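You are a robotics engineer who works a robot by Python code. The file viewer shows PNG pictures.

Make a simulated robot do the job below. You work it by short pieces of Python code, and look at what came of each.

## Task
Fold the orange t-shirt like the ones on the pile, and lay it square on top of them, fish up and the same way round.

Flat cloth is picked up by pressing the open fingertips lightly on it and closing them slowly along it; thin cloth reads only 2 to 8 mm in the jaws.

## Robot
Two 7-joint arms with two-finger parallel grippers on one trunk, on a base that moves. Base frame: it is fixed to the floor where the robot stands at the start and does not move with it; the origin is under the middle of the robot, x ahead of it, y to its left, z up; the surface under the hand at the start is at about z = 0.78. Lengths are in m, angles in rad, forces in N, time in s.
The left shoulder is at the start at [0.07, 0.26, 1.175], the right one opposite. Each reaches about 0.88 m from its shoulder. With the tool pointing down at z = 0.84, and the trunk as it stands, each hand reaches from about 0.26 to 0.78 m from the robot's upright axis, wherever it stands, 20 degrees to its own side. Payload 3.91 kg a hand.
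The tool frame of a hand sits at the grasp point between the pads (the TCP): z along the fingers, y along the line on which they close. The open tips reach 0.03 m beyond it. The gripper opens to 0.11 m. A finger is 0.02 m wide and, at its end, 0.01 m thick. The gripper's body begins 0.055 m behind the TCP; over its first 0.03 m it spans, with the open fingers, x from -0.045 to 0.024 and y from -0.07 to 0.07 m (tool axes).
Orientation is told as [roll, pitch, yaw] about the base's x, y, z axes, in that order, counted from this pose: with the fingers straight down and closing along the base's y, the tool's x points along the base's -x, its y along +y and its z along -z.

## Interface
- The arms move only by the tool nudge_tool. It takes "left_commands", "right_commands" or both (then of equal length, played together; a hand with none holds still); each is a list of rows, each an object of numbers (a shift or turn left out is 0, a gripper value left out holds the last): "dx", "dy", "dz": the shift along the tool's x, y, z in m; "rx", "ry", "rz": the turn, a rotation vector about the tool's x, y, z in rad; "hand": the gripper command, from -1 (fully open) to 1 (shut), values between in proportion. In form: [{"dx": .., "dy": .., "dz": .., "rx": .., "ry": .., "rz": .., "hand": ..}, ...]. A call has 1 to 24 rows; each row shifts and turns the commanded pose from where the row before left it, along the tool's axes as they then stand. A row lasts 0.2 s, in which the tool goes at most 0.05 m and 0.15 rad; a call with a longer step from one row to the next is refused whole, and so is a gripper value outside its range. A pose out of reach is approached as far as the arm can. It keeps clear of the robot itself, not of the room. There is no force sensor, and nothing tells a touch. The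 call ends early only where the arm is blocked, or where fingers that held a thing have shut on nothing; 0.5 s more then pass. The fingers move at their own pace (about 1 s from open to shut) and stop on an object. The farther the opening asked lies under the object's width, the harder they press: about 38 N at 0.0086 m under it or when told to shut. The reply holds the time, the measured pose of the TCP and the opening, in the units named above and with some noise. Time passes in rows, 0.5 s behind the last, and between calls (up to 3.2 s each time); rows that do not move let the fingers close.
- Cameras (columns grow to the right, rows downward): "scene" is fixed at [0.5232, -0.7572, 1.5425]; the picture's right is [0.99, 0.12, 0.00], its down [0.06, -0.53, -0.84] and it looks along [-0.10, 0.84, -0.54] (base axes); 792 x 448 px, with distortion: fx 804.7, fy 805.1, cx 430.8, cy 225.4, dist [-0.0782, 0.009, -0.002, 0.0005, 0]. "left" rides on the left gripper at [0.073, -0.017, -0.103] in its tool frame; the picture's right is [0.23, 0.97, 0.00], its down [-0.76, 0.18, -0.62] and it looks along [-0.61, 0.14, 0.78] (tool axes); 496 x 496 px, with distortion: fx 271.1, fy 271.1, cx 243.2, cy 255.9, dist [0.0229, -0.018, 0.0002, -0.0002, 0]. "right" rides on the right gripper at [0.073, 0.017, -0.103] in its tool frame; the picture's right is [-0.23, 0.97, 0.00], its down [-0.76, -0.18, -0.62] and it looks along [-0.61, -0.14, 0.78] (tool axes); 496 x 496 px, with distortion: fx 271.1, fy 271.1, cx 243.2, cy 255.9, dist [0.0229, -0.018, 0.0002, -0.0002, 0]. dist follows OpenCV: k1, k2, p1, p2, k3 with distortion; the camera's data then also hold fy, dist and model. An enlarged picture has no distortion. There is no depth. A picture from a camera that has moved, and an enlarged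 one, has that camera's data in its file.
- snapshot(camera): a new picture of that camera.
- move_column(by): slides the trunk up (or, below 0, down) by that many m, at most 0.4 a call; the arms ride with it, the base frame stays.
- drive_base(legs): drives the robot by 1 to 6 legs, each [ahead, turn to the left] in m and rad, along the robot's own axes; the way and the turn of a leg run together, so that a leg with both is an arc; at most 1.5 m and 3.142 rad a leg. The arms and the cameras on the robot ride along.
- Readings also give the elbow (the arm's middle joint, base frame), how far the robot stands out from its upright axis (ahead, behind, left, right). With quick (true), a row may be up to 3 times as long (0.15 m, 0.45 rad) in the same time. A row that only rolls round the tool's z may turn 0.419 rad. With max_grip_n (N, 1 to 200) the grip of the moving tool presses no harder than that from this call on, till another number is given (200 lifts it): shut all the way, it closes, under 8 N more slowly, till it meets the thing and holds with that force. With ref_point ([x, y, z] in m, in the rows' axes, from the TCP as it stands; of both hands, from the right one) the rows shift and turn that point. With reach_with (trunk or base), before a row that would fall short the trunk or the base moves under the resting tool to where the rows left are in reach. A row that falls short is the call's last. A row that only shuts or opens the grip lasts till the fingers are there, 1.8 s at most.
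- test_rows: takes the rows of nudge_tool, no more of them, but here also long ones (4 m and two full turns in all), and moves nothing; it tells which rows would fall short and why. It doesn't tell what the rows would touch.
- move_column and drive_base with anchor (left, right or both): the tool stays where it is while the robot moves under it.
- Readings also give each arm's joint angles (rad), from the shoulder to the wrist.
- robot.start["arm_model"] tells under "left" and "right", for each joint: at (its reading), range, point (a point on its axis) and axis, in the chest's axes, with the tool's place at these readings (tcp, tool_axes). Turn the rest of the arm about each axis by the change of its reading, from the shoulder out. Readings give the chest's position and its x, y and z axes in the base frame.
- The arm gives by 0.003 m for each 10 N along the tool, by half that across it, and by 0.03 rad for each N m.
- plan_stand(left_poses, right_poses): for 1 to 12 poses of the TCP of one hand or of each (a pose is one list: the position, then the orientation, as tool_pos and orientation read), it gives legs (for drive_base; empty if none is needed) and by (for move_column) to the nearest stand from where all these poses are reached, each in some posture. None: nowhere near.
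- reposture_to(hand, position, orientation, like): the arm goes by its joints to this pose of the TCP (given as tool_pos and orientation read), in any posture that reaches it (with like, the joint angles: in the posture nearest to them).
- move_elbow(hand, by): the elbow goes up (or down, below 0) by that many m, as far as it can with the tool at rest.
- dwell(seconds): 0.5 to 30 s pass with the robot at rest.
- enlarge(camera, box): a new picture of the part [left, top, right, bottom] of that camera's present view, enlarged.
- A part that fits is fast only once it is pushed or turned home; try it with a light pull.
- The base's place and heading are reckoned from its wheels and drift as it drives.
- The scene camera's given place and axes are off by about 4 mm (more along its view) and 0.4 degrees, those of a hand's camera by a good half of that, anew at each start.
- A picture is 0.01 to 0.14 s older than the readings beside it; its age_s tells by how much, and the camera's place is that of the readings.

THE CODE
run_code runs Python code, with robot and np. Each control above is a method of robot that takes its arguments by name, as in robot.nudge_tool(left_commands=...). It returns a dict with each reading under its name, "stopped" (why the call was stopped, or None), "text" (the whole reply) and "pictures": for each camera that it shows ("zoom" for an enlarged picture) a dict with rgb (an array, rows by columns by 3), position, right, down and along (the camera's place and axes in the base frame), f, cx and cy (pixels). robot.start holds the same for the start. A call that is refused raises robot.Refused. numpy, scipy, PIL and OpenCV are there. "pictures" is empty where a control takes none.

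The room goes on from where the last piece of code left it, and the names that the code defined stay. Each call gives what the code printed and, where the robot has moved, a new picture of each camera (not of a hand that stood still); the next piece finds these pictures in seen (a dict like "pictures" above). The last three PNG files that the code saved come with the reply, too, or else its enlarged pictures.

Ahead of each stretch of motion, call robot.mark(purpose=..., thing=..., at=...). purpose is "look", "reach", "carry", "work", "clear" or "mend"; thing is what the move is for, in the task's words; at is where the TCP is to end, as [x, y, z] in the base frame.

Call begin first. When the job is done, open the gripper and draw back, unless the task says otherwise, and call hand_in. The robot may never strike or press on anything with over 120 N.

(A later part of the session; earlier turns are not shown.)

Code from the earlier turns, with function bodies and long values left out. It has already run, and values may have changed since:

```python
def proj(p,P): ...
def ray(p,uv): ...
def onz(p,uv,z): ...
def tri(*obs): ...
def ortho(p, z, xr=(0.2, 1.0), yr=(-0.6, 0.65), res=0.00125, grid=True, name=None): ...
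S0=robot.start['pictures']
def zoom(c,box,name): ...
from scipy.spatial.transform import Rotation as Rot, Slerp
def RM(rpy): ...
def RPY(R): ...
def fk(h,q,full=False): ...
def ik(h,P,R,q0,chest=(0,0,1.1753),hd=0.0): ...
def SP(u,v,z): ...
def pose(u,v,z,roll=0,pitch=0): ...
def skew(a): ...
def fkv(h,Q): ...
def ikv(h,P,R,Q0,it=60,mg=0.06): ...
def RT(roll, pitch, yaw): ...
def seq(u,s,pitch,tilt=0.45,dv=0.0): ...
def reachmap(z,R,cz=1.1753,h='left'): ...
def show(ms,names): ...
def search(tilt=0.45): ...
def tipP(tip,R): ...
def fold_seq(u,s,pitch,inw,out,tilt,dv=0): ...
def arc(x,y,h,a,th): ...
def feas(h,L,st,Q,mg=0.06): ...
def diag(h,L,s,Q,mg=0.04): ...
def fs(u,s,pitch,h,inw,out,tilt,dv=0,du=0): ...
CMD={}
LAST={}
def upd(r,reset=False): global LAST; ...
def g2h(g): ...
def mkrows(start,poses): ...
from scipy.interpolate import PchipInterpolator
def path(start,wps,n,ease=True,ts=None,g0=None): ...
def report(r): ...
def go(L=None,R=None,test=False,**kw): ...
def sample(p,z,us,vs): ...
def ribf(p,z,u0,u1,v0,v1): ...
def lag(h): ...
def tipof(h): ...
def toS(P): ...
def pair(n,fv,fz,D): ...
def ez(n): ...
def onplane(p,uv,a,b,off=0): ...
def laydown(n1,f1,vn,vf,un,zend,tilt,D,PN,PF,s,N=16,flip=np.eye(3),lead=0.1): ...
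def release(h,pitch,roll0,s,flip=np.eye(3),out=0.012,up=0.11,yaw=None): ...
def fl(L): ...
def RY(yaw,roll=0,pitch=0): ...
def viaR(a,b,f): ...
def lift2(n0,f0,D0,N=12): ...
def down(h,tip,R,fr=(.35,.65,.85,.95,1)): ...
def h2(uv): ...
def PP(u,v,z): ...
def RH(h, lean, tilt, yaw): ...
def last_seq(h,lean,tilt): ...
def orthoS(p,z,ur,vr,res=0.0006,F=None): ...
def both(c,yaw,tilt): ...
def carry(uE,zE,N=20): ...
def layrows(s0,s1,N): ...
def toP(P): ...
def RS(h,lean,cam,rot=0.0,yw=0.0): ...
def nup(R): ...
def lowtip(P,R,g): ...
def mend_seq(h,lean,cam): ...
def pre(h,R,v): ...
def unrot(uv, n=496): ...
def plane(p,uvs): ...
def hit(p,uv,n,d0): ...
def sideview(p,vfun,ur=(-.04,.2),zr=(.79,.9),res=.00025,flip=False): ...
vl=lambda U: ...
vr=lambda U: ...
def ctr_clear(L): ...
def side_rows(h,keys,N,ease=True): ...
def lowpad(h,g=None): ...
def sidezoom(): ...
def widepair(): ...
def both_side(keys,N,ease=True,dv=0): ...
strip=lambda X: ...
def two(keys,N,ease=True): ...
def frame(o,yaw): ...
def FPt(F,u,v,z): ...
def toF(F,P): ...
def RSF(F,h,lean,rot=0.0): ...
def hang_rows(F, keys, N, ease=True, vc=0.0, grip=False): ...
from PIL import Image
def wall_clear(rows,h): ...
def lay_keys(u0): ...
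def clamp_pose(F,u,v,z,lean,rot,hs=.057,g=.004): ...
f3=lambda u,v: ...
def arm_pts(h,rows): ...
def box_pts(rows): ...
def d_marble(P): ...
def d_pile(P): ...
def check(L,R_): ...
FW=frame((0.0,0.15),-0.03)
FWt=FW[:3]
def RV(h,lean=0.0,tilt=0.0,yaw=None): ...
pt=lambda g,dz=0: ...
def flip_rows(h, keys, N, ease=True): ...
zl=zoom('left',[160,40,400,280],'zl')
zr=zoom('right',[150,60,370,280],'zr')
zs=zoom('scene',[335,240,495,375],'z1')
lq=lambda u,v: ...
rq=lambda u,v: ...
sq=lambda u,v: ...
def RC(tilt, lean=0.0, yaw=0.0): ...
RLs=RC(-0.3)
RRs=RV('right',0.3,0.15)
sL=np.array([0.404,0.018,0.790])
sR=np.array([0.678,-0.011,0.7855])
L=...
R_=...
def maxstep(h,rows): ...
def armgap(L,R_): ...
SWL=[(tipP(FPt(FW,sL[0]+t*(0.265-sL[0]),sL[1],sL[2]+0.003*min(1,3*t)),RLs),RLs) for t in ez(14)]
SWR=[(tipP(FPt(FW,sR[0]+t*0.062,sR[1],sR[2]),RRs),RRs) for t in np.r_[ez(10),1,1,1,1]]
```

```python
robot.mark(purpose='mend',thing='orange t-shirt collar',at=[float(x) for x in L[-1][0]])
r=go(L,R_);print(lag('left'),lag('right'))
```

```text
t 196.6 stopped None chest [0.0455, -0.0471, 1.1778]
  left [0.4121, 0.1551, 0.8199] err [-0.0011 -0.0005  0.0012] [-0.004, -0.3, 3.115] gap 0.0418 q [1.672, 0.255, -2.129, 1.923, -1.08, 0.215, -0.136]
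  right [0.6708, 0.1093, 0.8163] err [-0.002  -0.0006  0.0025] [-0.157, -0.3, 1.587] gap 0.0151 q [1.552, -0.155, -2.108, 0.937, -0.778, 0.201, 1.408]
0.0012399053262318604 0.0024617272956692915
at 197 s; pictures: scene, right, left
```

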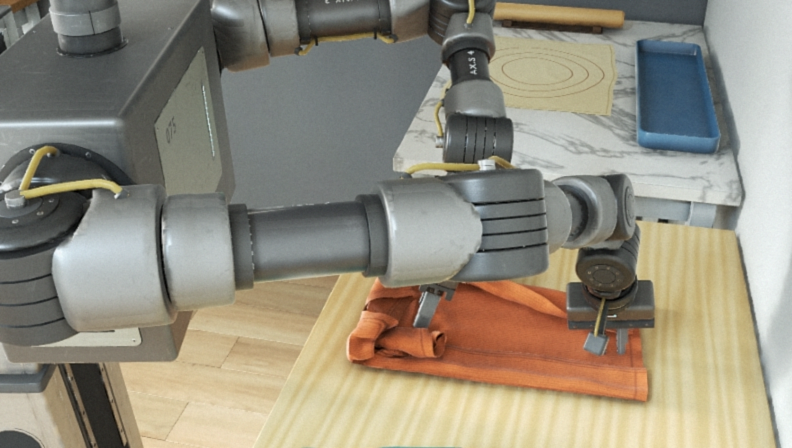

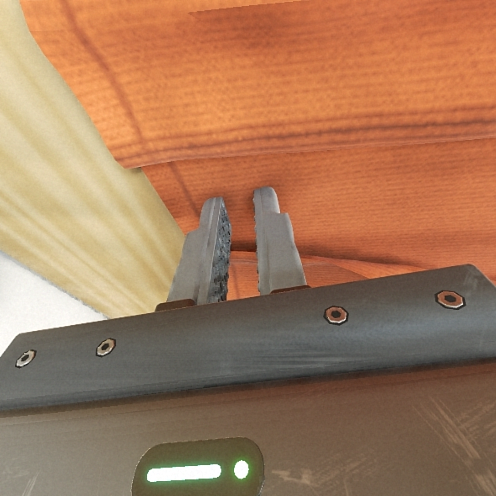

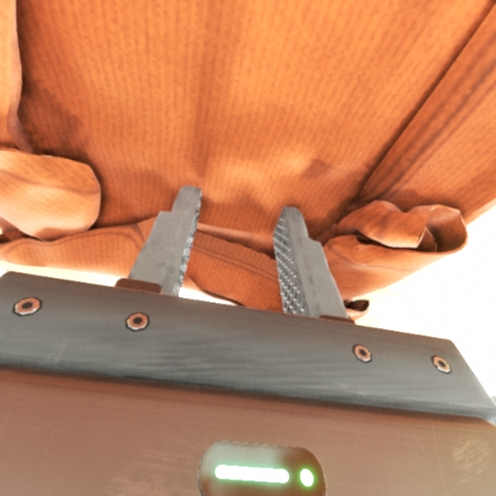

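```python
SWL=[(tipP(FPt(FW,sL[0]+t*(0.268-sL[0]),sL[1],0.788+0.004*np.clip(3*t-1,0,1)),RLs),RLs) for t in ez(14)]
robot.mark(purpose='mend',thing='orange t-shirt collar',at=[float(x) for x in SWL[-1][0]])
r=go(SWL,SWR);print(lag('left'),lag('right'))
pz=zoom('scene',[300,230,700,430],'z1')
```

```text
t 199.8 stopped None chest [0.0456, -0.0471, 1.1749]
  left [0.2769, 0.1588, 0.8214] err [-0.0004 -0.0009  0.0007] [-0.004, -0.3, 3.115] gap 0.0389 q [1.625, 0.271, -2.143, 2.402, -1.054, -0.073, 0.267]
  right [0.732, 0.107, 0.8161] err [-0.0028 -0.0011  0.0023] [-0.157, -0.3, 1.587] gap 0.0151 q [1.45, -0.349, -2.389, 0.342, -0.7, 0.637, 1.319]
0.0007399053262318045 0.0022617272956693135
at 200 s; pictures: scene, right, left, z1.png
```

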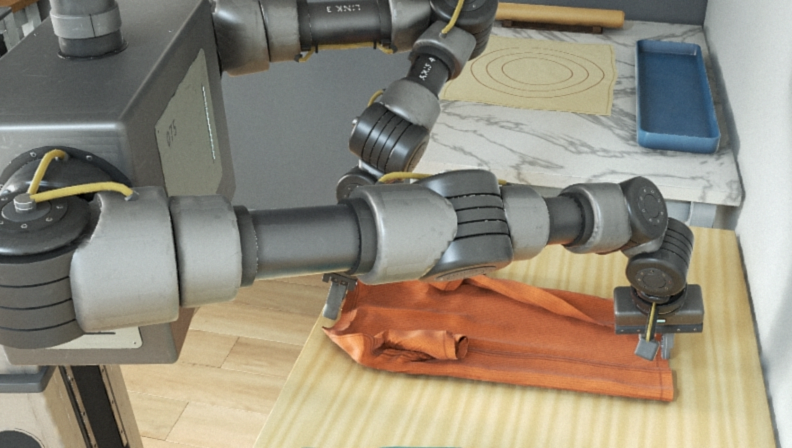

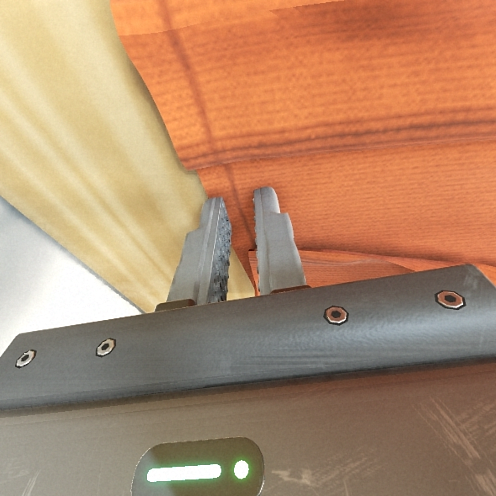

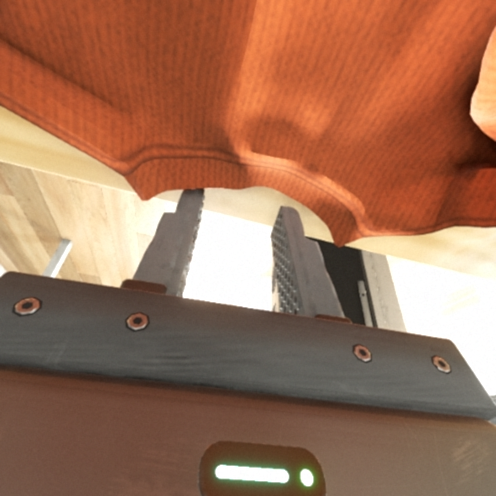

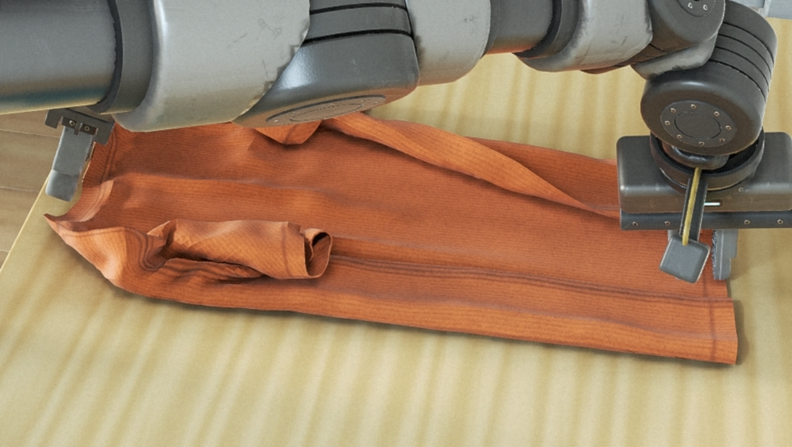

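```python
Rl=RC(-0.15);Rr=RV('right',0.25,0.1)
L=path(CMD['left'],[(tipP(FPt(FW,0.257,0.018,0.812),RLs),RLs,0.04),(tipP(FPt(FW,0.275,0.03,0.87),RLs),RLs,0.045),(tipP(FPt(FW,0.44,0.10,0.96),Rl),Rl,0.05)],11,g0=.04)
R_=path(CMD['right'],[(tipP(FPt(FW,0.738,-0.011,0.81),RRs),RRs,0.015),(tipP(FPt(FW,0.70,-0.03,0.87),RRs),RRs,0.03),(tipP(FPt(FW,0.53,-0.13,0.96),Rr),Rr,0.05)],11,g0=.015)
print(armgap(L,R_),maxstep('left',L),maxstep('right',R_))
t_=go(L,R_,test=True)
def look3(ur=(0.22,0.78),vr=(-0.18,0.24),z=0.792,res=0.0007):
    P={c:robot.snapshot(camera=c)['pictures'][c] for c in ('left','right','scene')}
    a=orthoS(P['left'],z,ur,vr,res,FWt);b=orthoS(P['right'],z,ur,vr,res,FWt)
    Image.fromarray(np.hstack([np.clip(a*1.15,0,255).astype(np.uint8),b])).save('z2.png');return P
if 'every row' in t_['text']:
    robot.mark(purpose='mend',thing='orange t-shirt sleeves',at=[float(x) for x in R_[-1][0]])
    r=go(L,R_)
    pz=zoom('scene',[310,230,700,430],'z1');P29=look3()
```

```text
{'arm': np.float64(0.162), 'box': np.float64(0.111), 'camL': np.float64(0.139), 'camR': np.float64(0.228), 'boxarm': np.float64(0.137)} (np.float64(0.031), np.float64(0.023)) (np.float64(0.034), np.float64(0.011))
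every row is in reach
t 202.9 stopped None chest [0.0457, -0.047, 1.175]
  left [0.4465, 0.2357, 0.9901] err [-0.0008 -0.0009  0.0004] [-0.004, -0.154, 3.115] gap 0.05 q [2.169, 0.454, -2.204, 2.073, -1.061, 0.457, -0.232]
  right [0.5201, -0.0047, 0.9903] err [-0.0026 -0.0015  0.0014] [-0.108, -0.253, 1.571] gap 0.05 q [1.916, 0.243, -1.787, 1.984, -1.112, 0.066, 1.937]
at 203 s; pictures: scene, right, left, z1.png, z2.png
```

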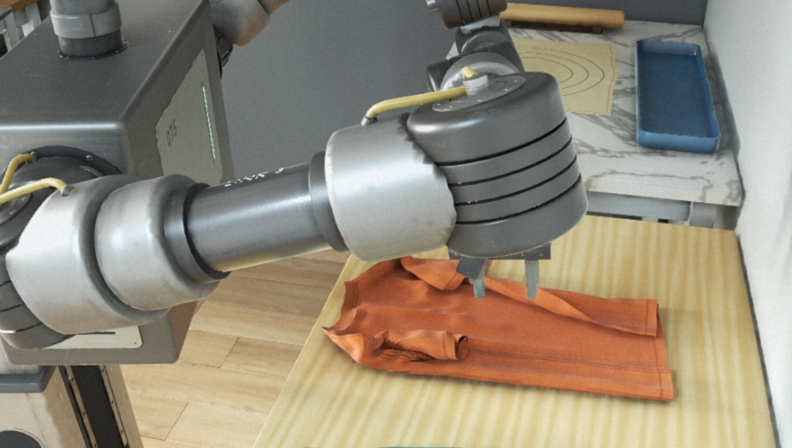

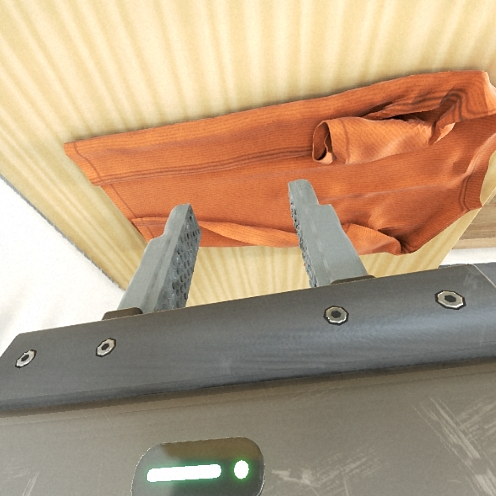

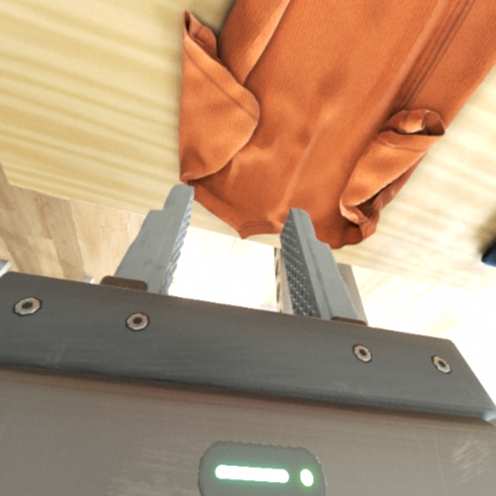

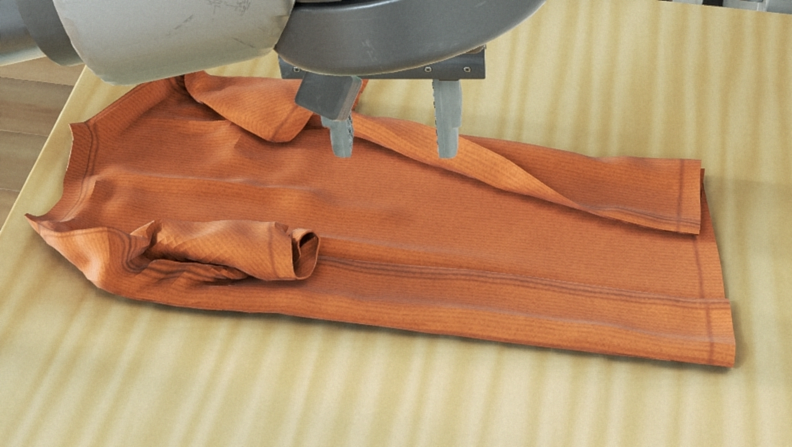

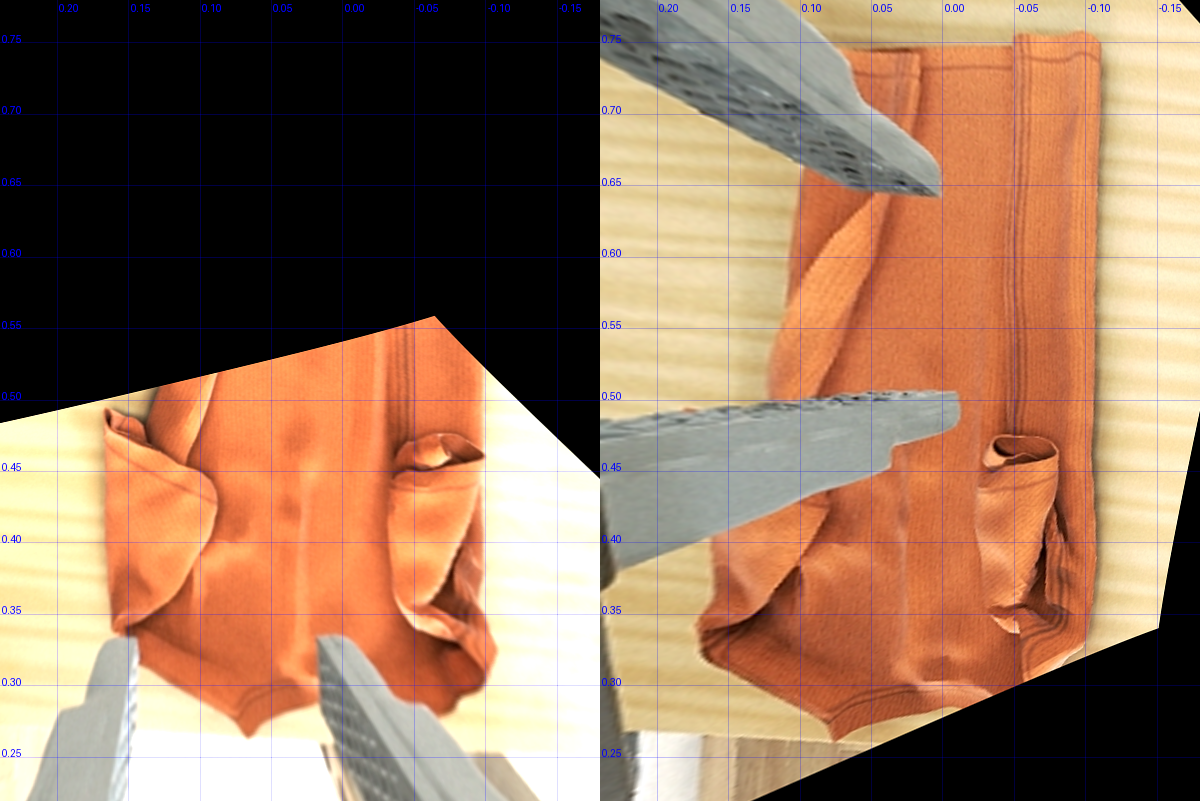

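```python
zl1=zoom('left',[320,85,470,255],'zl1');zr1=zoom('right',[300,45,496,200],'zr1')
zl2=zoom('left',[140,0,330,215],'zl2');zs=zoom('scene',[320,300,490,395],'z1')
Image.fromarray(np.hstack([np.clip(zl1['rgb']*1.1,0,255).astype(np.uint8),zr1['rgb']])).resize((1488,744),Image.BICUBIC).save('z2.png')
Image.fromarray(zl2['rgb']).resize((744,744),Image.BICUBIC).save('z3.png')
```

```text
at 203 s; pictures: z1.png, z2.png, z3.png
```

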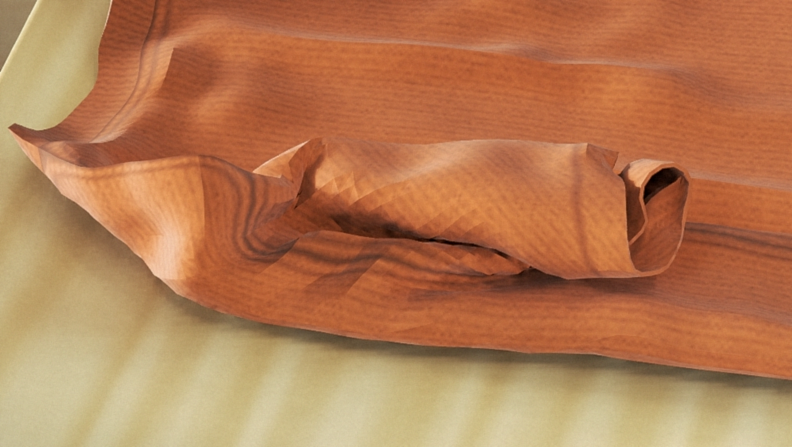

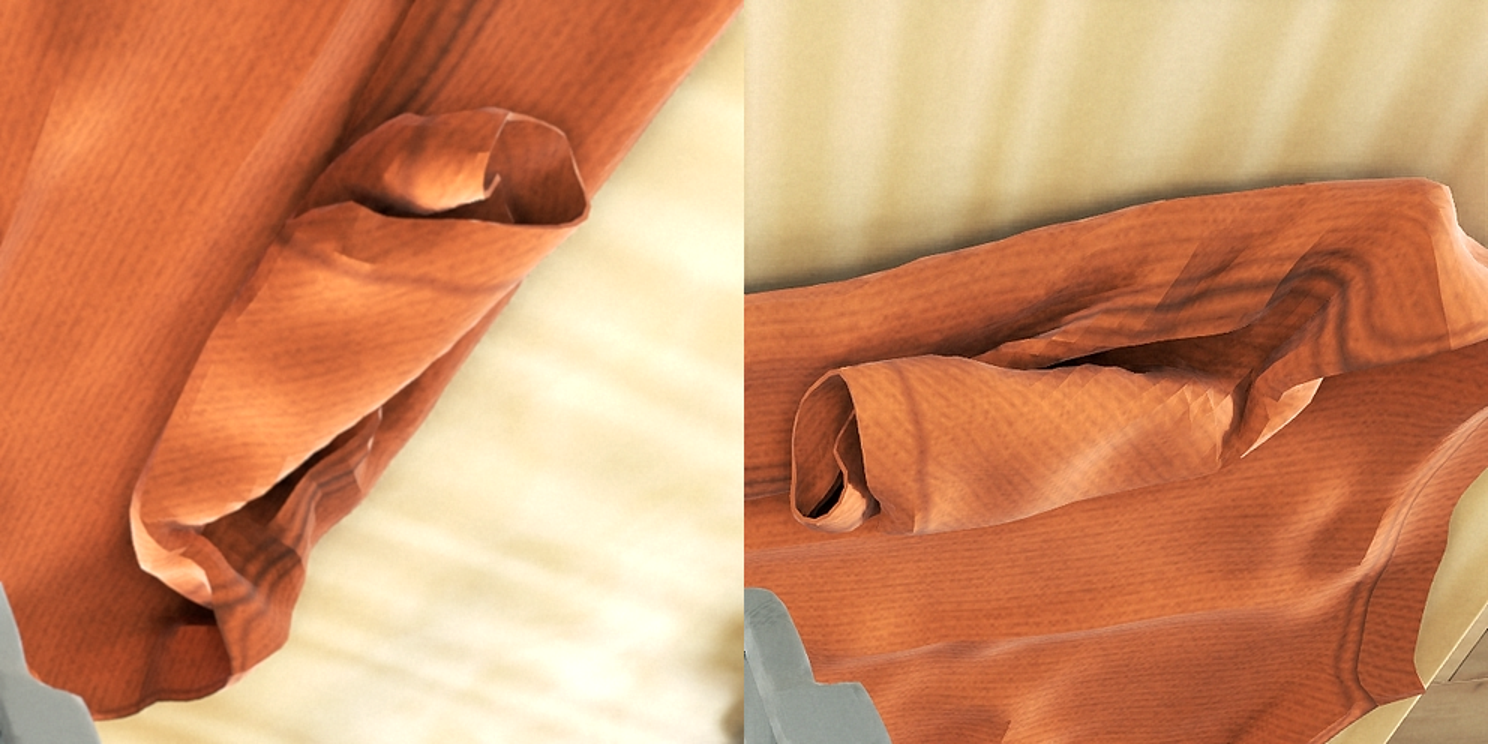

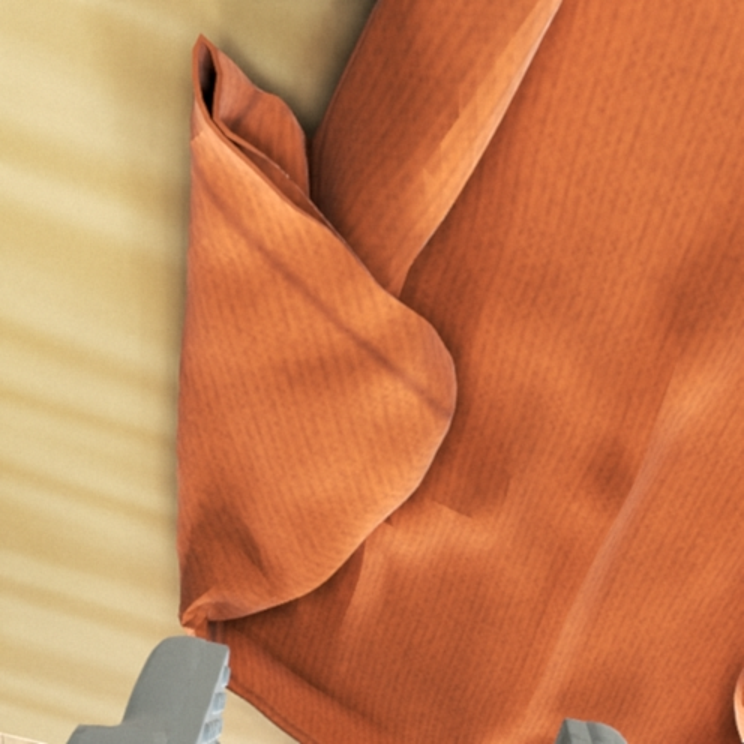

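```python
lq=lambda u,v:(zl1,(u/1.5-.17,v/1.5-.17));rq=lambda u,v:(zr1,((u-744)/1.5-.17,v/1.5-.17));sq=lambda u,v:(zs,(u,v))
def epi(pa,uva,pb,zs_=(0.785,0.795,0.805,0.815,0.825,0.835)):
    return [(z,np.round(proj(pb,onz(pa,[uva],z)[0])*1.5+[744,0]).astype(int).tolist(),toF(FW,onz(pa,[uva],z)[0]).round(3)[:2].tolist()) for z in zs_]
for nm,uv in dict(U=(283,232),U2=(345,203),outer=(585,215),Lw=(507,112),kink=(135,510),seam_mid=(205,340),stitch=(400,275)).items():
    print(nm,epi(*lq(*uv),zr1))
```

```text
U [(0.785, [913, 476], [0.439, -0.038]), (0.795, [907, 512], [0.442, -0.033]), (0.805, [900, 549], [0.445, -0.028]), (0.815, [893, 586], [0.448, -0.023]), (0.825, [887, 623], [0.451, -0.017]), (0.835, [880, 660], [0.454, -0.012])]
U2 [(0.785, [881, 451], [0.448, -0.048]), (0.795, [876, 489], [0.451, -0.043]), (0.805, [870, 527], [0.454, -0.037]), (0.815, [864, 565], [0.457, -0.032]), (0.825, [858, 604], [0.46, -0.026]), (0.835, [852, 642], [0.462, -0.021])]
outer [(0.785, [847, 259], [0.46, -0.105]), (0.795, [842, 309], [0.462, -0.097]), (0.805, [836, 360], [0.464, -0.09]), (0.815, [831, 410], [0.467, -0.082]), (0.825, [826, 460], [0.469, -0.075]), (0.835, [820, 510], [0.472, -0.068])]
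Lw [(0.785, [788, 395], [0.475, -0.071]), (0.795, [785, 436], [0.477, -0.065]), (0.805, [782, 478], [0.479, -0.059]), (0.815, [779, 519], [0.481, -0.052]), (0.825, [776, 561], [0.483, -0.046]), (0.835, [773, 602], [0.485, -0.04])]
kink [(0.785, [1225, 411], [0.355, -0.043]), (0.795, [1208, 452], [0.361, -0.038]), (0.805, [1191, 493], [0.367, -0.032]), (0.815, [1173, 534], [0.373, -0.027]), (0.825, [1156, 575], [0.379, -0.021]), (0.835, [1139, 617], [0.385, -0.016])]
seam_mid [(0.785, [1018, 469], [0.408, -0.035]), (0.795, [1008, 506], [0.413, -0.03]), (0.805, [998, 543], [0.417, -0.025]), (0.815, [988, 581], [0.421, -0.019]), (0.825, [978, 618], [0.425, -0.014]), (0.835, [968, 656], [0.429, -0.009])]
stitch [(0.785, [932, 365], [0.436, -0.072]), (0.795, [925, 409], [0.439, -0.066]), (0.805, [917, 452], [0.442, -0.059]), (0.815, [909, 496], [0.446, -0.053]), (0.825, [901, 539], [0.449, -0.047]), (0.835, [893, 583], [0.452, -0.04])]
at 203 s; pictures: none, as the robot has not moved
```

```python
def tp(u,v,z,R): return (tipP(FPt(FW,u,v,z),R),R)
qR=np.array(LAST['right_joint angles']);qL=np.array(LAST['left_joint angles'])
for hd in (0.156,0.3,0.4):
  st=np.array([[0.0456,-0.047,hd,1.177]])
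  for tl in (0.0,0.25,0.5):
    for ln in (0,-0.3):
      Ls=[tp(0.435,-0.045,0.79,RC(tl,0,0)),tp(0.43,0.0,0.85,RC(tl,ln/2,0.4)),tp(0.383,0.075,0.80,RC(tl,ln,1.0))]
      oks=[]
      Q=qR
      for w in Ls:
          ok,Qs=feas('right',[w],st,Q,mg=0.03);Q=Qs[-1][0];oks.append(bool(ok[0]))
      print(hd,tl,ln,oks,np.round(Q,2))
```

```text
0.156 0.0 0 [True, True, False] [ 1.34 -0.37 -1.6   1.34 -1.44 -0.22 -0.7 ]
0.156 0.0 -0.3 [True, True, False] [ 1.36 -0.37 -1.63  1.18 -1.3   0.03 -0.85]
0.156 0.25 0 [True, True, False] [ 1.26 -0.37 -1.55  1.45 -1.44 -0.52 -0.63]
0.156 0.25 -0.3 [True, True, True] [ 1.71 -0.37 -2.16  1.57 -0.55  0.03 -0.44]
0.156 0.5 0 [False, False, True] [ 1.4  -0.37 -1.81  1.66 -1.2  -0.64 -0.43]
0.156 0.5 -0.3 [False, True, True] [ 1.53 -0.22 -2.01  1.74 -0.63 -0.39 -0.66]
0.3 0.0 0 [True, True, False] [ 1.45 -0.37 -1.72  1.27 -1.44 -0.08 -0.57]
0.3 0.0 -0.3 [True, True, True] [ 1.79 -0.35 -2.28  1.5  -0.5   0.35 -0.28]
0.3 0.25 0 [True, True, True] [ 1.64 -0.37 -1.98  1.63 -1.07 -0.2  -0.25]
0.3 0.25 -0.3 [True, True, True] [ 1.76 -0.26 -2.24  1.72 -0.48 -0.06 -0.33]
0.3 0.5 0 [False, True, True] [ 1.66 -0.37 -2.08  1.82 -0.98 -0.55 -0.1 ]
0.3 0.5 -0.3 [False, True, True] [ 1.6  -0.12 -2.1   1.87 -0.57 -0.47 -0.52]
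0.4 0.0 0 [True, True, True] [ 1.73 -0.37 -2.1   1.5  -0.99  0.18 -0.25]
0.4 0.0 -0.3 [True, True, True] [ 1.75 -0.21 -2.22  1.6  -0.58  0.25 -0.27]
0.4 0.25 0 [True, True, True] [ 1.81 -0.37 -2.19  1.76 -0.83 -0.15 -0.05]
0.4 0.25 -0.3 [True, True, True] [ 1.73 -0.13 -2.2   1.81 -0.55 -0.14 -0.31]
0.4 0.5 0 [True, True, True] [ 1.76 -0.37 -2.2   1.91 -0.9  -0.55  0.07]
0.4 0.5 -0.3 [True, True, True] [ 1.6  -0.03 -2.12  1.95 -0.57 -0.55 -0.45]
at 203 s; pictures: none, as the robot has not moved
```

```python
Rg=RC(0.0,-0.08,0.0);G1=0.039
L=path(CMD['left'],[tp(0.428,0.0965,0.825,Rg)+(G1,)],6,g0=.05)
robot.mark(purpose='mend',thing='orange t-shirt left sleeve',at=[float(x) for x in tp(0.428,0.0965,0.787,Rg)[0]])
r=go(L,None)
zl1=zoom('left',[120,40,380,300],'zl1');zr1=zoom('right',[300,150,470,300],'zr1')
Image.fromarray(np.hstack([zl1['rgb'],zr1['rgb']])).resize((1488,744),Image.BICUBIC).save('z2.png')
Image.fromarray(orthoS(zl1,0.790,(0.33,0.53),(0.0,0.2),0.0003,FWt)).save('z3.png')
```

```text
t 204.6 stopped None chest [0.0457, -0.0471, 1.174]
  left [0.4303, 0.2308, 0.8558] err [-0.0003 -0.0004  0.0009] [-0.078, -0.003, 3.115] gap 0.04 q [1.838, 0.417, -2.21, 2.162, -1.075, -0.079, -0.101]
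  right [0.5202, -0.0048, 0.9901] err [-0.0025 -0.0016  0.0012] [-0.108, -0.253, 1.571] gap 0.05 q [1.918, 0.243, -1.787, 1.983, -1.112, 0.07, 1.937]
at 205 s; pictures: scene, left, zr1.png, z2.png, z3.png
```

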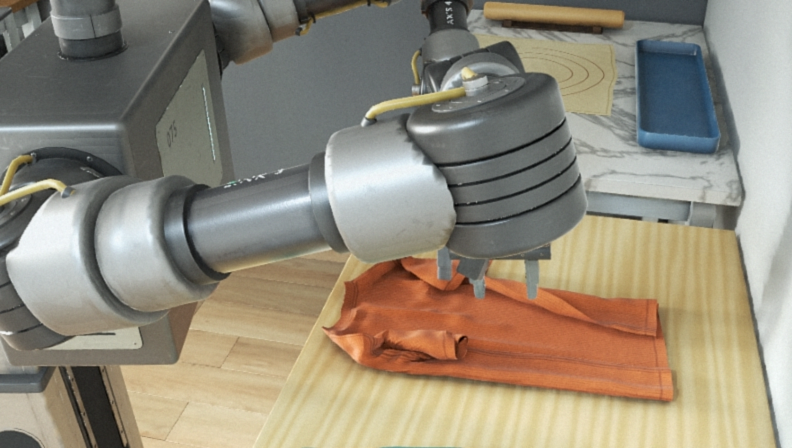

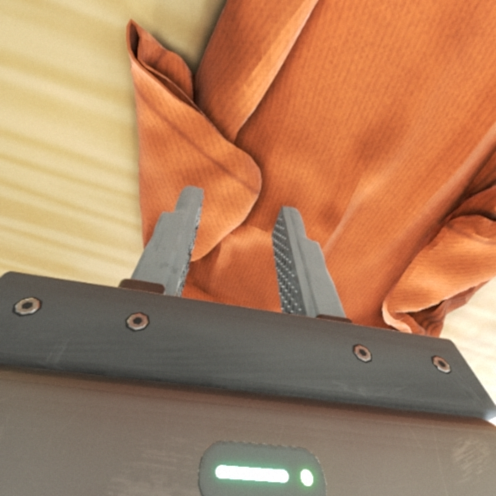

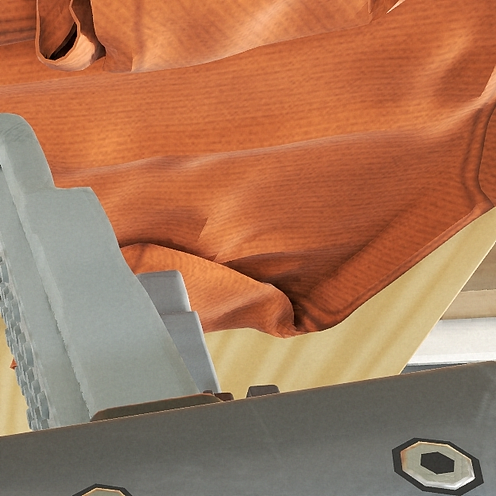

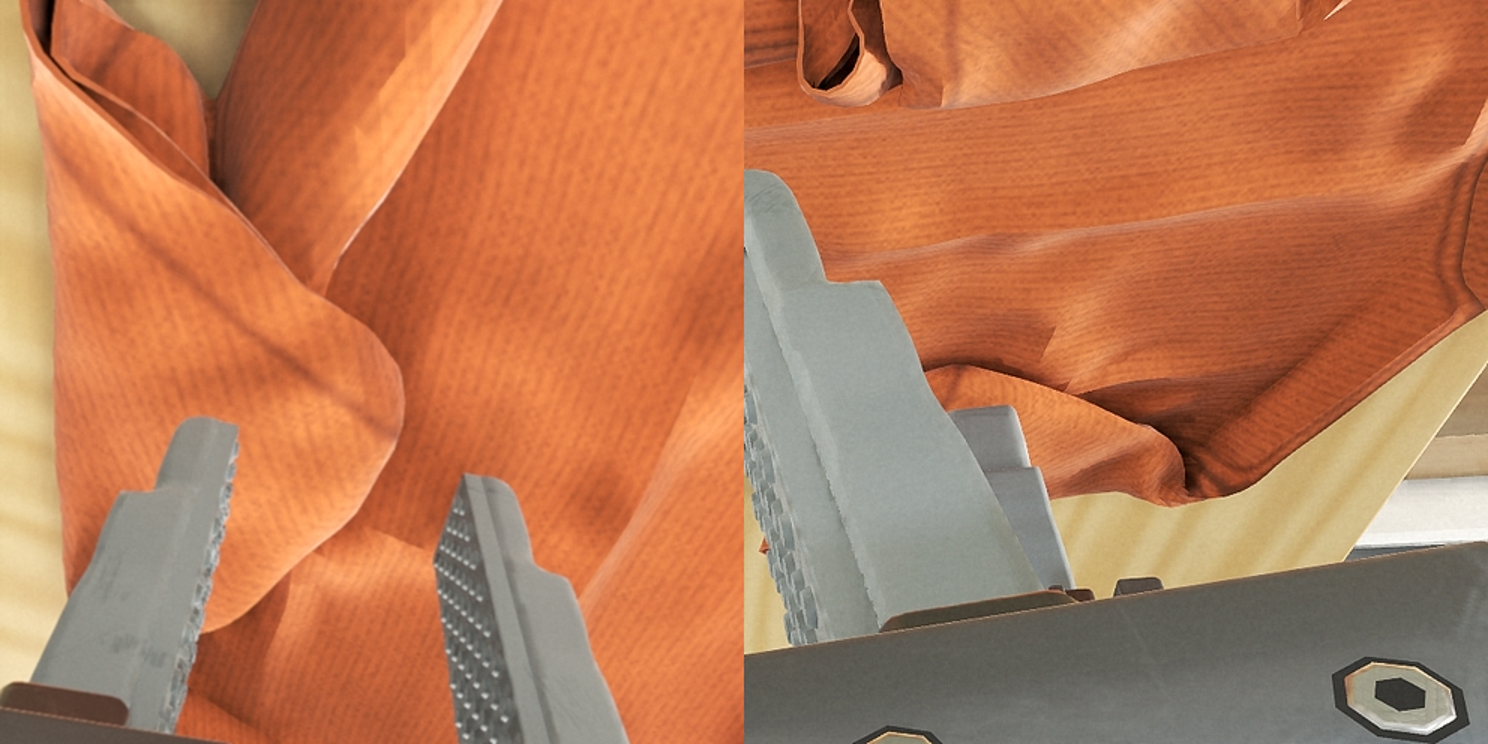

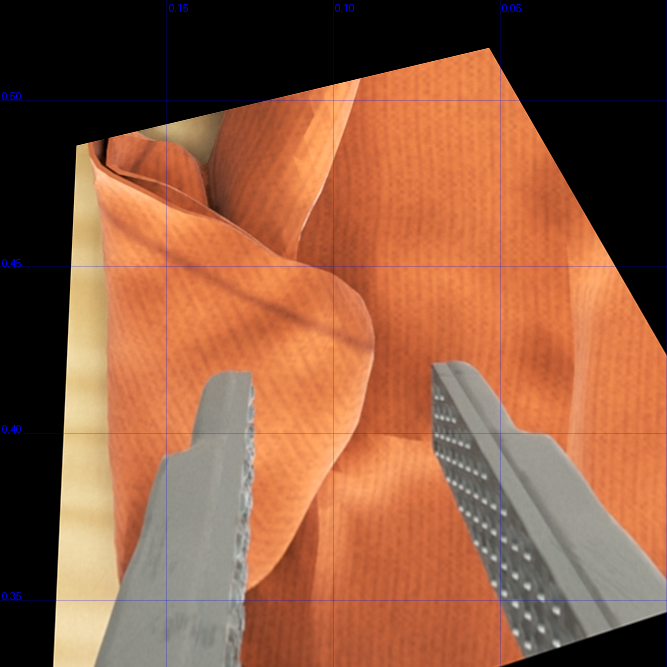

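```python
X,e=tri((zl1,(403/1.5,400/1.5)),(zr1,((960-744)/1.5,366/1.5)));print(toF(FW,X),e)
def skim_rows(Pp,R,sgn,gaps):
    """presser's pad stays at Pp; sgn: +1 if the presser is on the tool's +y side"""
    return [(tipP(Pp-sgn*R[:,1]*g/2,R),R,gc) for g,gc in gaps]
Pp=FPt(FW,0.427,0.117,0.7875);sg=np.sign(Rg[:,1]@np.r_[FW[2],0])
tgt=skim_rows(Pp,Rg,sg,[(G1,G1)])[0];print(toF(FW,tgt[0]+.03*Rg[:,2]))
L=[(CMD['left'][0]+f*(tgt[0]-CMD['left'][0]),Rg) for f in (.35,.65,.85,.95,1)]
r=go(L,None);print(lag('left'))
zl1=zoom('left',[140,110,350,320],'zl1')
```

```text
[0.42738285 0.088871   0.78369561] [12.776112638076967, 9.13878229483262]
[0.427      0.09756237 0.78594166]
t 206.3 stopped None chest [0.0457, -0.0471, 1.1752]
  left [0.4296, 0.2318, 0.8168] err [-0.0001 -0.0005  0.001 ] [-0.078, -0.003, 3.115] gap 0.0371 q [1.709, 0.429, -2.18, 2.101, -1.107, -0.166, -0.148]
  right [0.5202, -0.0048, 0.99] err [-0.0025 -0.0016  0.0011] [-0.106, -0.251, 1.571] gap 0.05 q [1.916, 0.243, -1.789, 1.983, -1.112, 0.068, 1.937]
0.0009542853433203158
at 206 s; pictures: scene, left, zl1.png
```

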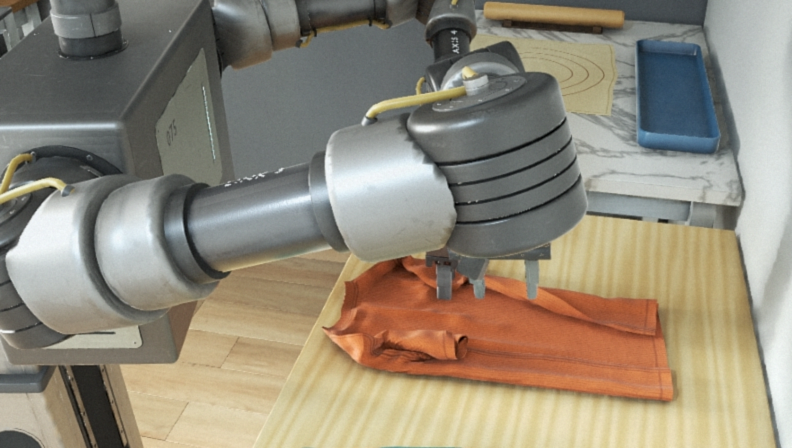

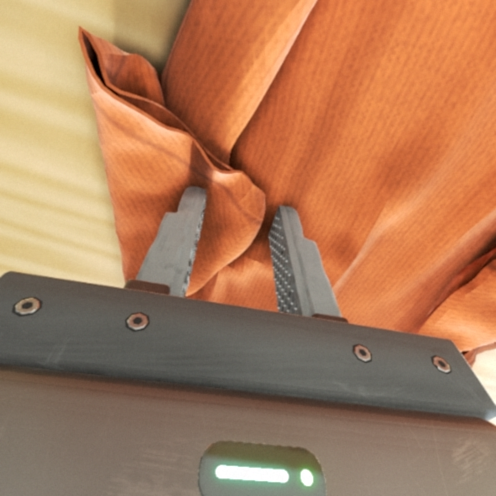

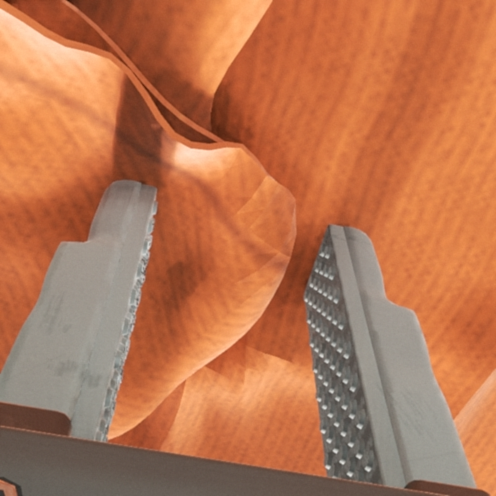

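```python
L=skim_rows(Pp,Rg,sg,[(.033,.031),(.027,.025),(.021,.019),(.015,.013),(.010,0.0),(.007,0.0),(.006,0.0)])
r=go(L,None);print(lag('left'))
zl1=zoom('left',[140,110,350,320],'zl1')
```

```text
t 208.1 stopped None chest [0.0457, -0.0472, 1.1752]
  left [0.4295, 0.2477, 0.8178] err [-0.0007 -0.0011  0.0006] [-0.078, -0.003, 3.114] gap 0.0043 q [1.714, 0.475, -2.189, 2.103, -1.105, -0.166, -0.194]
  right [0.5201, -0.0049, 0.99] err [-0.0026 -0.0017  0.0011] [-0.106, -0.253, 1.571] gap 0.05 q [1.916, 0.243, -1.789, 1.983, -1.112, 0.068, 1.937]
0.0006356928928289429
at 208 s; pictures: scene, left, zl1.png
```

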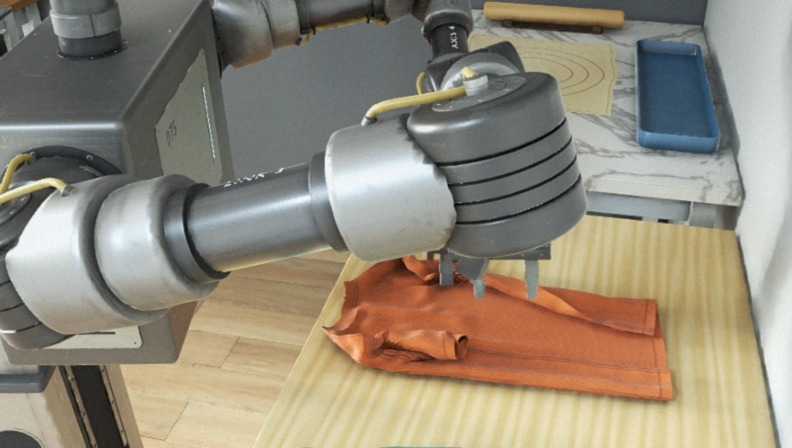

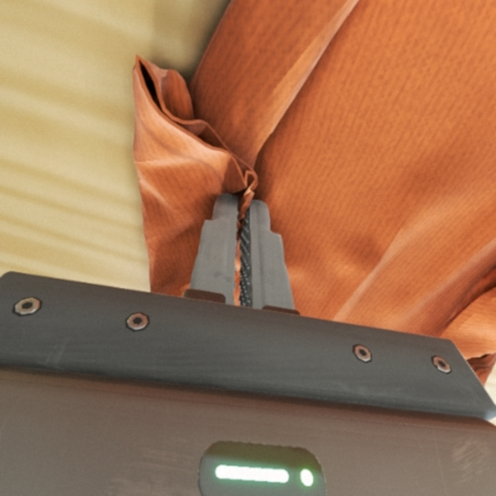

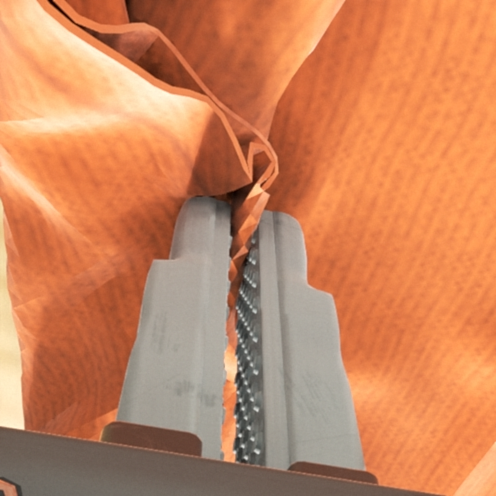

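```python
def rc_rows(keys,N,ease=True):
    # keys: u,v,z,tilt,lean,yaw[,gap] of the tip
    K=np.array(keys,float);s=np.r_[0,np.cumsum(np.linalg.norm(np.diff(K[:,:3],axis=0),axis=1)+0.1*np.linalg.norm(np.diff(K[:,3:6],axis=0),axis=1)+1e-5)]
    f=PchipInterpolator(s/s[-1],K);out=[]
    for t in (ez(N) if ease else np.arange(1,N+1)/N):
        k=f(min(t,1));out.append(tp(k[0],k[1],k[2],RC(k[3],k[4],k[5]))+((float(k[6]),) if len(k)>6 else ()))
    return out
t0_=toF(FW,tipof('left'))
L=rc_rows([(*t0_,0,-.08,0),(0.422,0.128,0.825,0,-.03,.04),(0.408,0.175,0.865,0,.1,.17)],6)
robot.mark(purpose='mend',thing='orange t-shirt left sleeve',at=[float(x) for x in FPt(FW,0.385,0.268,0.827)])
r=go(L,None)
pz=zoom('scene',[310,200,600,400],'z1')
```

```text
t 209.7 stopped None chest [0.0456, -0.0469, 1.1757]
  left [0.4117, 0.3152, 0.8957] err [-0.0009 -0.0004  0.0008] [0.101, 0.004, -3.005] gap 0.0043 q [1.918, 0.85, -2.161, 2.22, -1.08, 0.016, -0.284]
  right [0.5201, -0.0046, 0.99] err [-0.0026 -0.0014  0.0011] [-0.106, -0.251, 1.571] gap 0.05 q [1.915, 0.243, -1.789, 1.983, -1.11, 0.066, 1.937]
at 210 s; pictures: scene, left, z1.png
```

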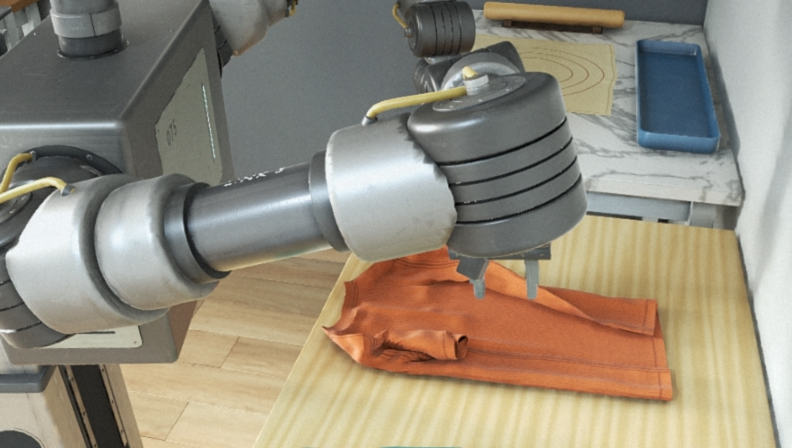

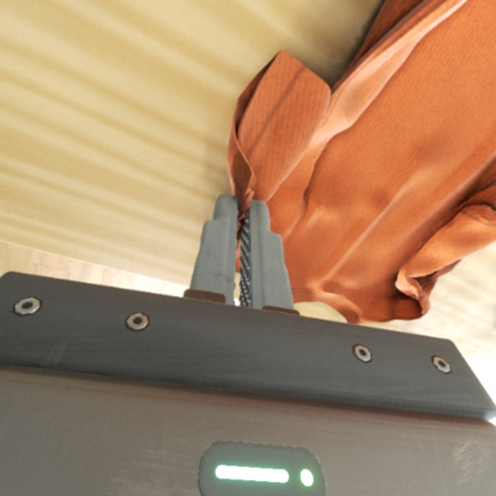

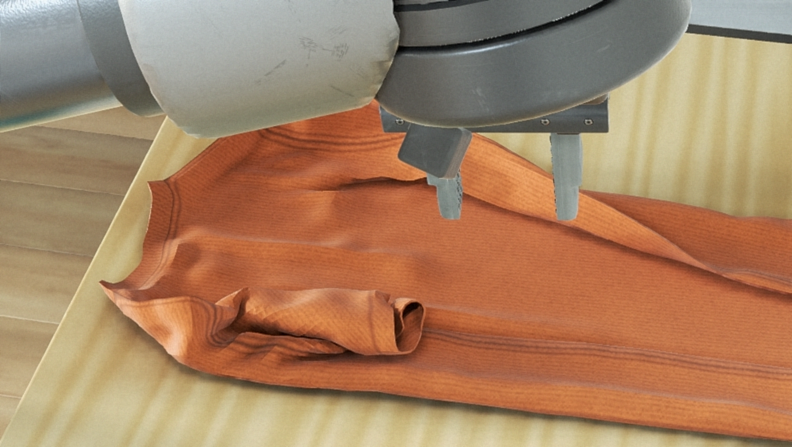

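```python
Rg2=RC(0.15,-0.08,0.0);G2=0.036
Pp2=FPt(FW,0.428,-0.051,0.794);sg2=-np.sign(Rg2[:,1]@np.r_[FW[2],0])
tg2=skim_rows(Pp2,Rg2,sg2,[(G2,G2)])[0];hv=(tg2[0]+[0,0,0.04],Rg2,G2)
R_=path(CMD['right'],[((CMD['right'][0]+hv[0])/2+[0,0,0.015],viaR(CMD['right'][1],Rg2,.6),0.042),hv],14,g0=.05)
t0_=toF(FW,tipof('left'))
L=rc_rows([(*t0_,0,.1,.17),(0.40,0.215,0.865,0,.3,.27)],14)
print(maxstep('right',R_),armgap(L,R_))
carry=rc_rows([(0.428,-0.049,0.794,.15,-.08,0),(0.428,-0.035,0.835,.2,-.12,.15),(0.415,0.02,0.85,.3,-.22,.55),(0.392,0.065,0.825,.4,-.3,.9),(0.38,0.09,0.81,.42,-.32,1.0)],9)
go(None,R_+[tg2[:2]]+carry,test=True)
print(armgap([L[-1]]*9,carry))
Q=np.array(LAST['right_joint angles'])
diag('right',[w[:2] for w in R_[3::5]+[tg2]+carry[::2]],[0.0456,-0.047,0.156,1.176],Q,mg=0.01)
```

```text
(np.float64(0.018), np.float64(0.156)) {'arm': np.float64(0.204), 'box': np.float64(0.137), 'camL': np.float64(0.242), 'camR': np.float64(0.223), 'boxarm': np.float64(0.162)}
every row is in reach
{'arm': np.float64(0.152), 'box': np.float64(0.092), 'camL': np.float64(0.216), 'camR': np.float64(0.082), 'boxarm': np.float64(0.101)}
    right [0.502 0.019 0.973] err 0.0000 [ 1.92  0.13 -1.83  1.95 -1.1   0.08  1.59]
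    right [0.459 0.064 0.924] err 0.0000 [ 1.9  -0.11 -1.94  1.89 -1.05  0.04  1.05]
    right [0.422 0.102 0.865] err 0.0000 [ 1.83 -0.32 -2.04  1.8  -1.02 -0.04  0.71]
    right [0.422 0.102 0.825] err 0.0000 [ 1.75 -0.35 -2.11  1.75 -0.99 -0.1   0.68]
    right [0.422 0.089 0.84 ] err 0.0000 [ 1.79 -0.31 -2.09  1.83 -0.99 -0.13  0.67]
    right [0.42  0.108 0.87 ] err 0.0000 [ 1.86 -0.3  -2.06  1.88 -0.94 -0.17  0.5 ]
    right [0.41  0.152 0.877] err 0.0000 [ 1.85 -0.29 -2.06  1.85 -0.77 -0.23  0.09]
    right [0.395 0.185 0.854] err 0.0000 [ 1.76 -0.29 -2.12  1.78 -0.56 -0.24 -0.32]
    right [0.384 0.214 0.836] err 0.0000 [ 1.7  -0.34 -2.15  1.67 -0.48 -0.18 -0.49]
at 210 s; pictures: scene
```

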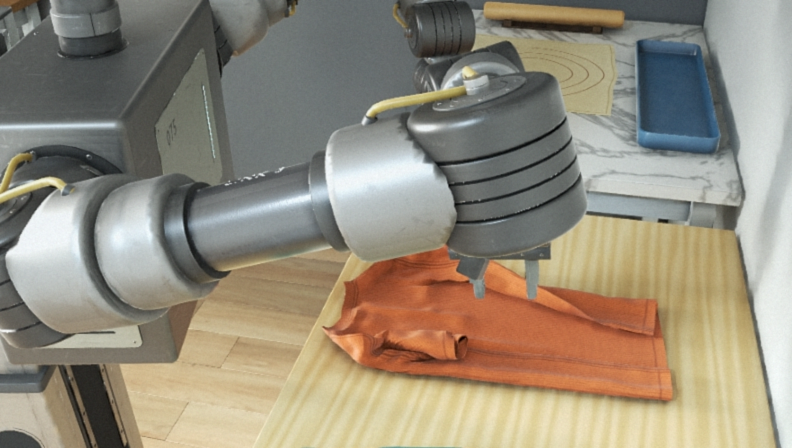

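```python
R_=path(CMD['right'],[((CMD['right'][0]+hv[0])/2+[0,0,0.015],viaR(CMD['right'][1],Rg2,.55),0.042),hv],15,g0=.05)
L=rc_rows([(*t0_,0,.1,.17),(0.40,0.215,0.862,0,.3,.27)],15)
print(maxstep('right',R_))
robot.mark(purpose='mend',thing='orange t-shirt right sleeve',at=[float(x) for x in tg2[0]])
r=go(L,R_)
zr1=zoom('right',[110,40,390,320],'zr1')
Image.fromarray(orthoS(zr1,0.802,(0.33,0.53),(-0.14,0.06),0.0003,FWt)).save('z3.png')
```

```text
(np.float64(0.017), np.float64(0.14))
t 213.9 stopped None chest [0.0456, -0.0471, 1.1752]
  left [0.404, 0.3607, 0.8912] err [-0.0002 -0.0008  0.0005] [0.295, 0.005, -2.904] gap 0.0043 q [1.902, 1.115, -2.155, 2.143, -0.993, 0.108, -0.496]
  right [0.4191, 0.1005, 0.8666] err [-0.003  -0.0014  0.0016] [-0.082, 0.154, 3.112] gap 0.0371 q [1.82, -0.316, -2.011, 1.808, -1.052, -0.056, 0.709]
at 214 s; pictures: scene, right, left, zr1.png, z3.png
```

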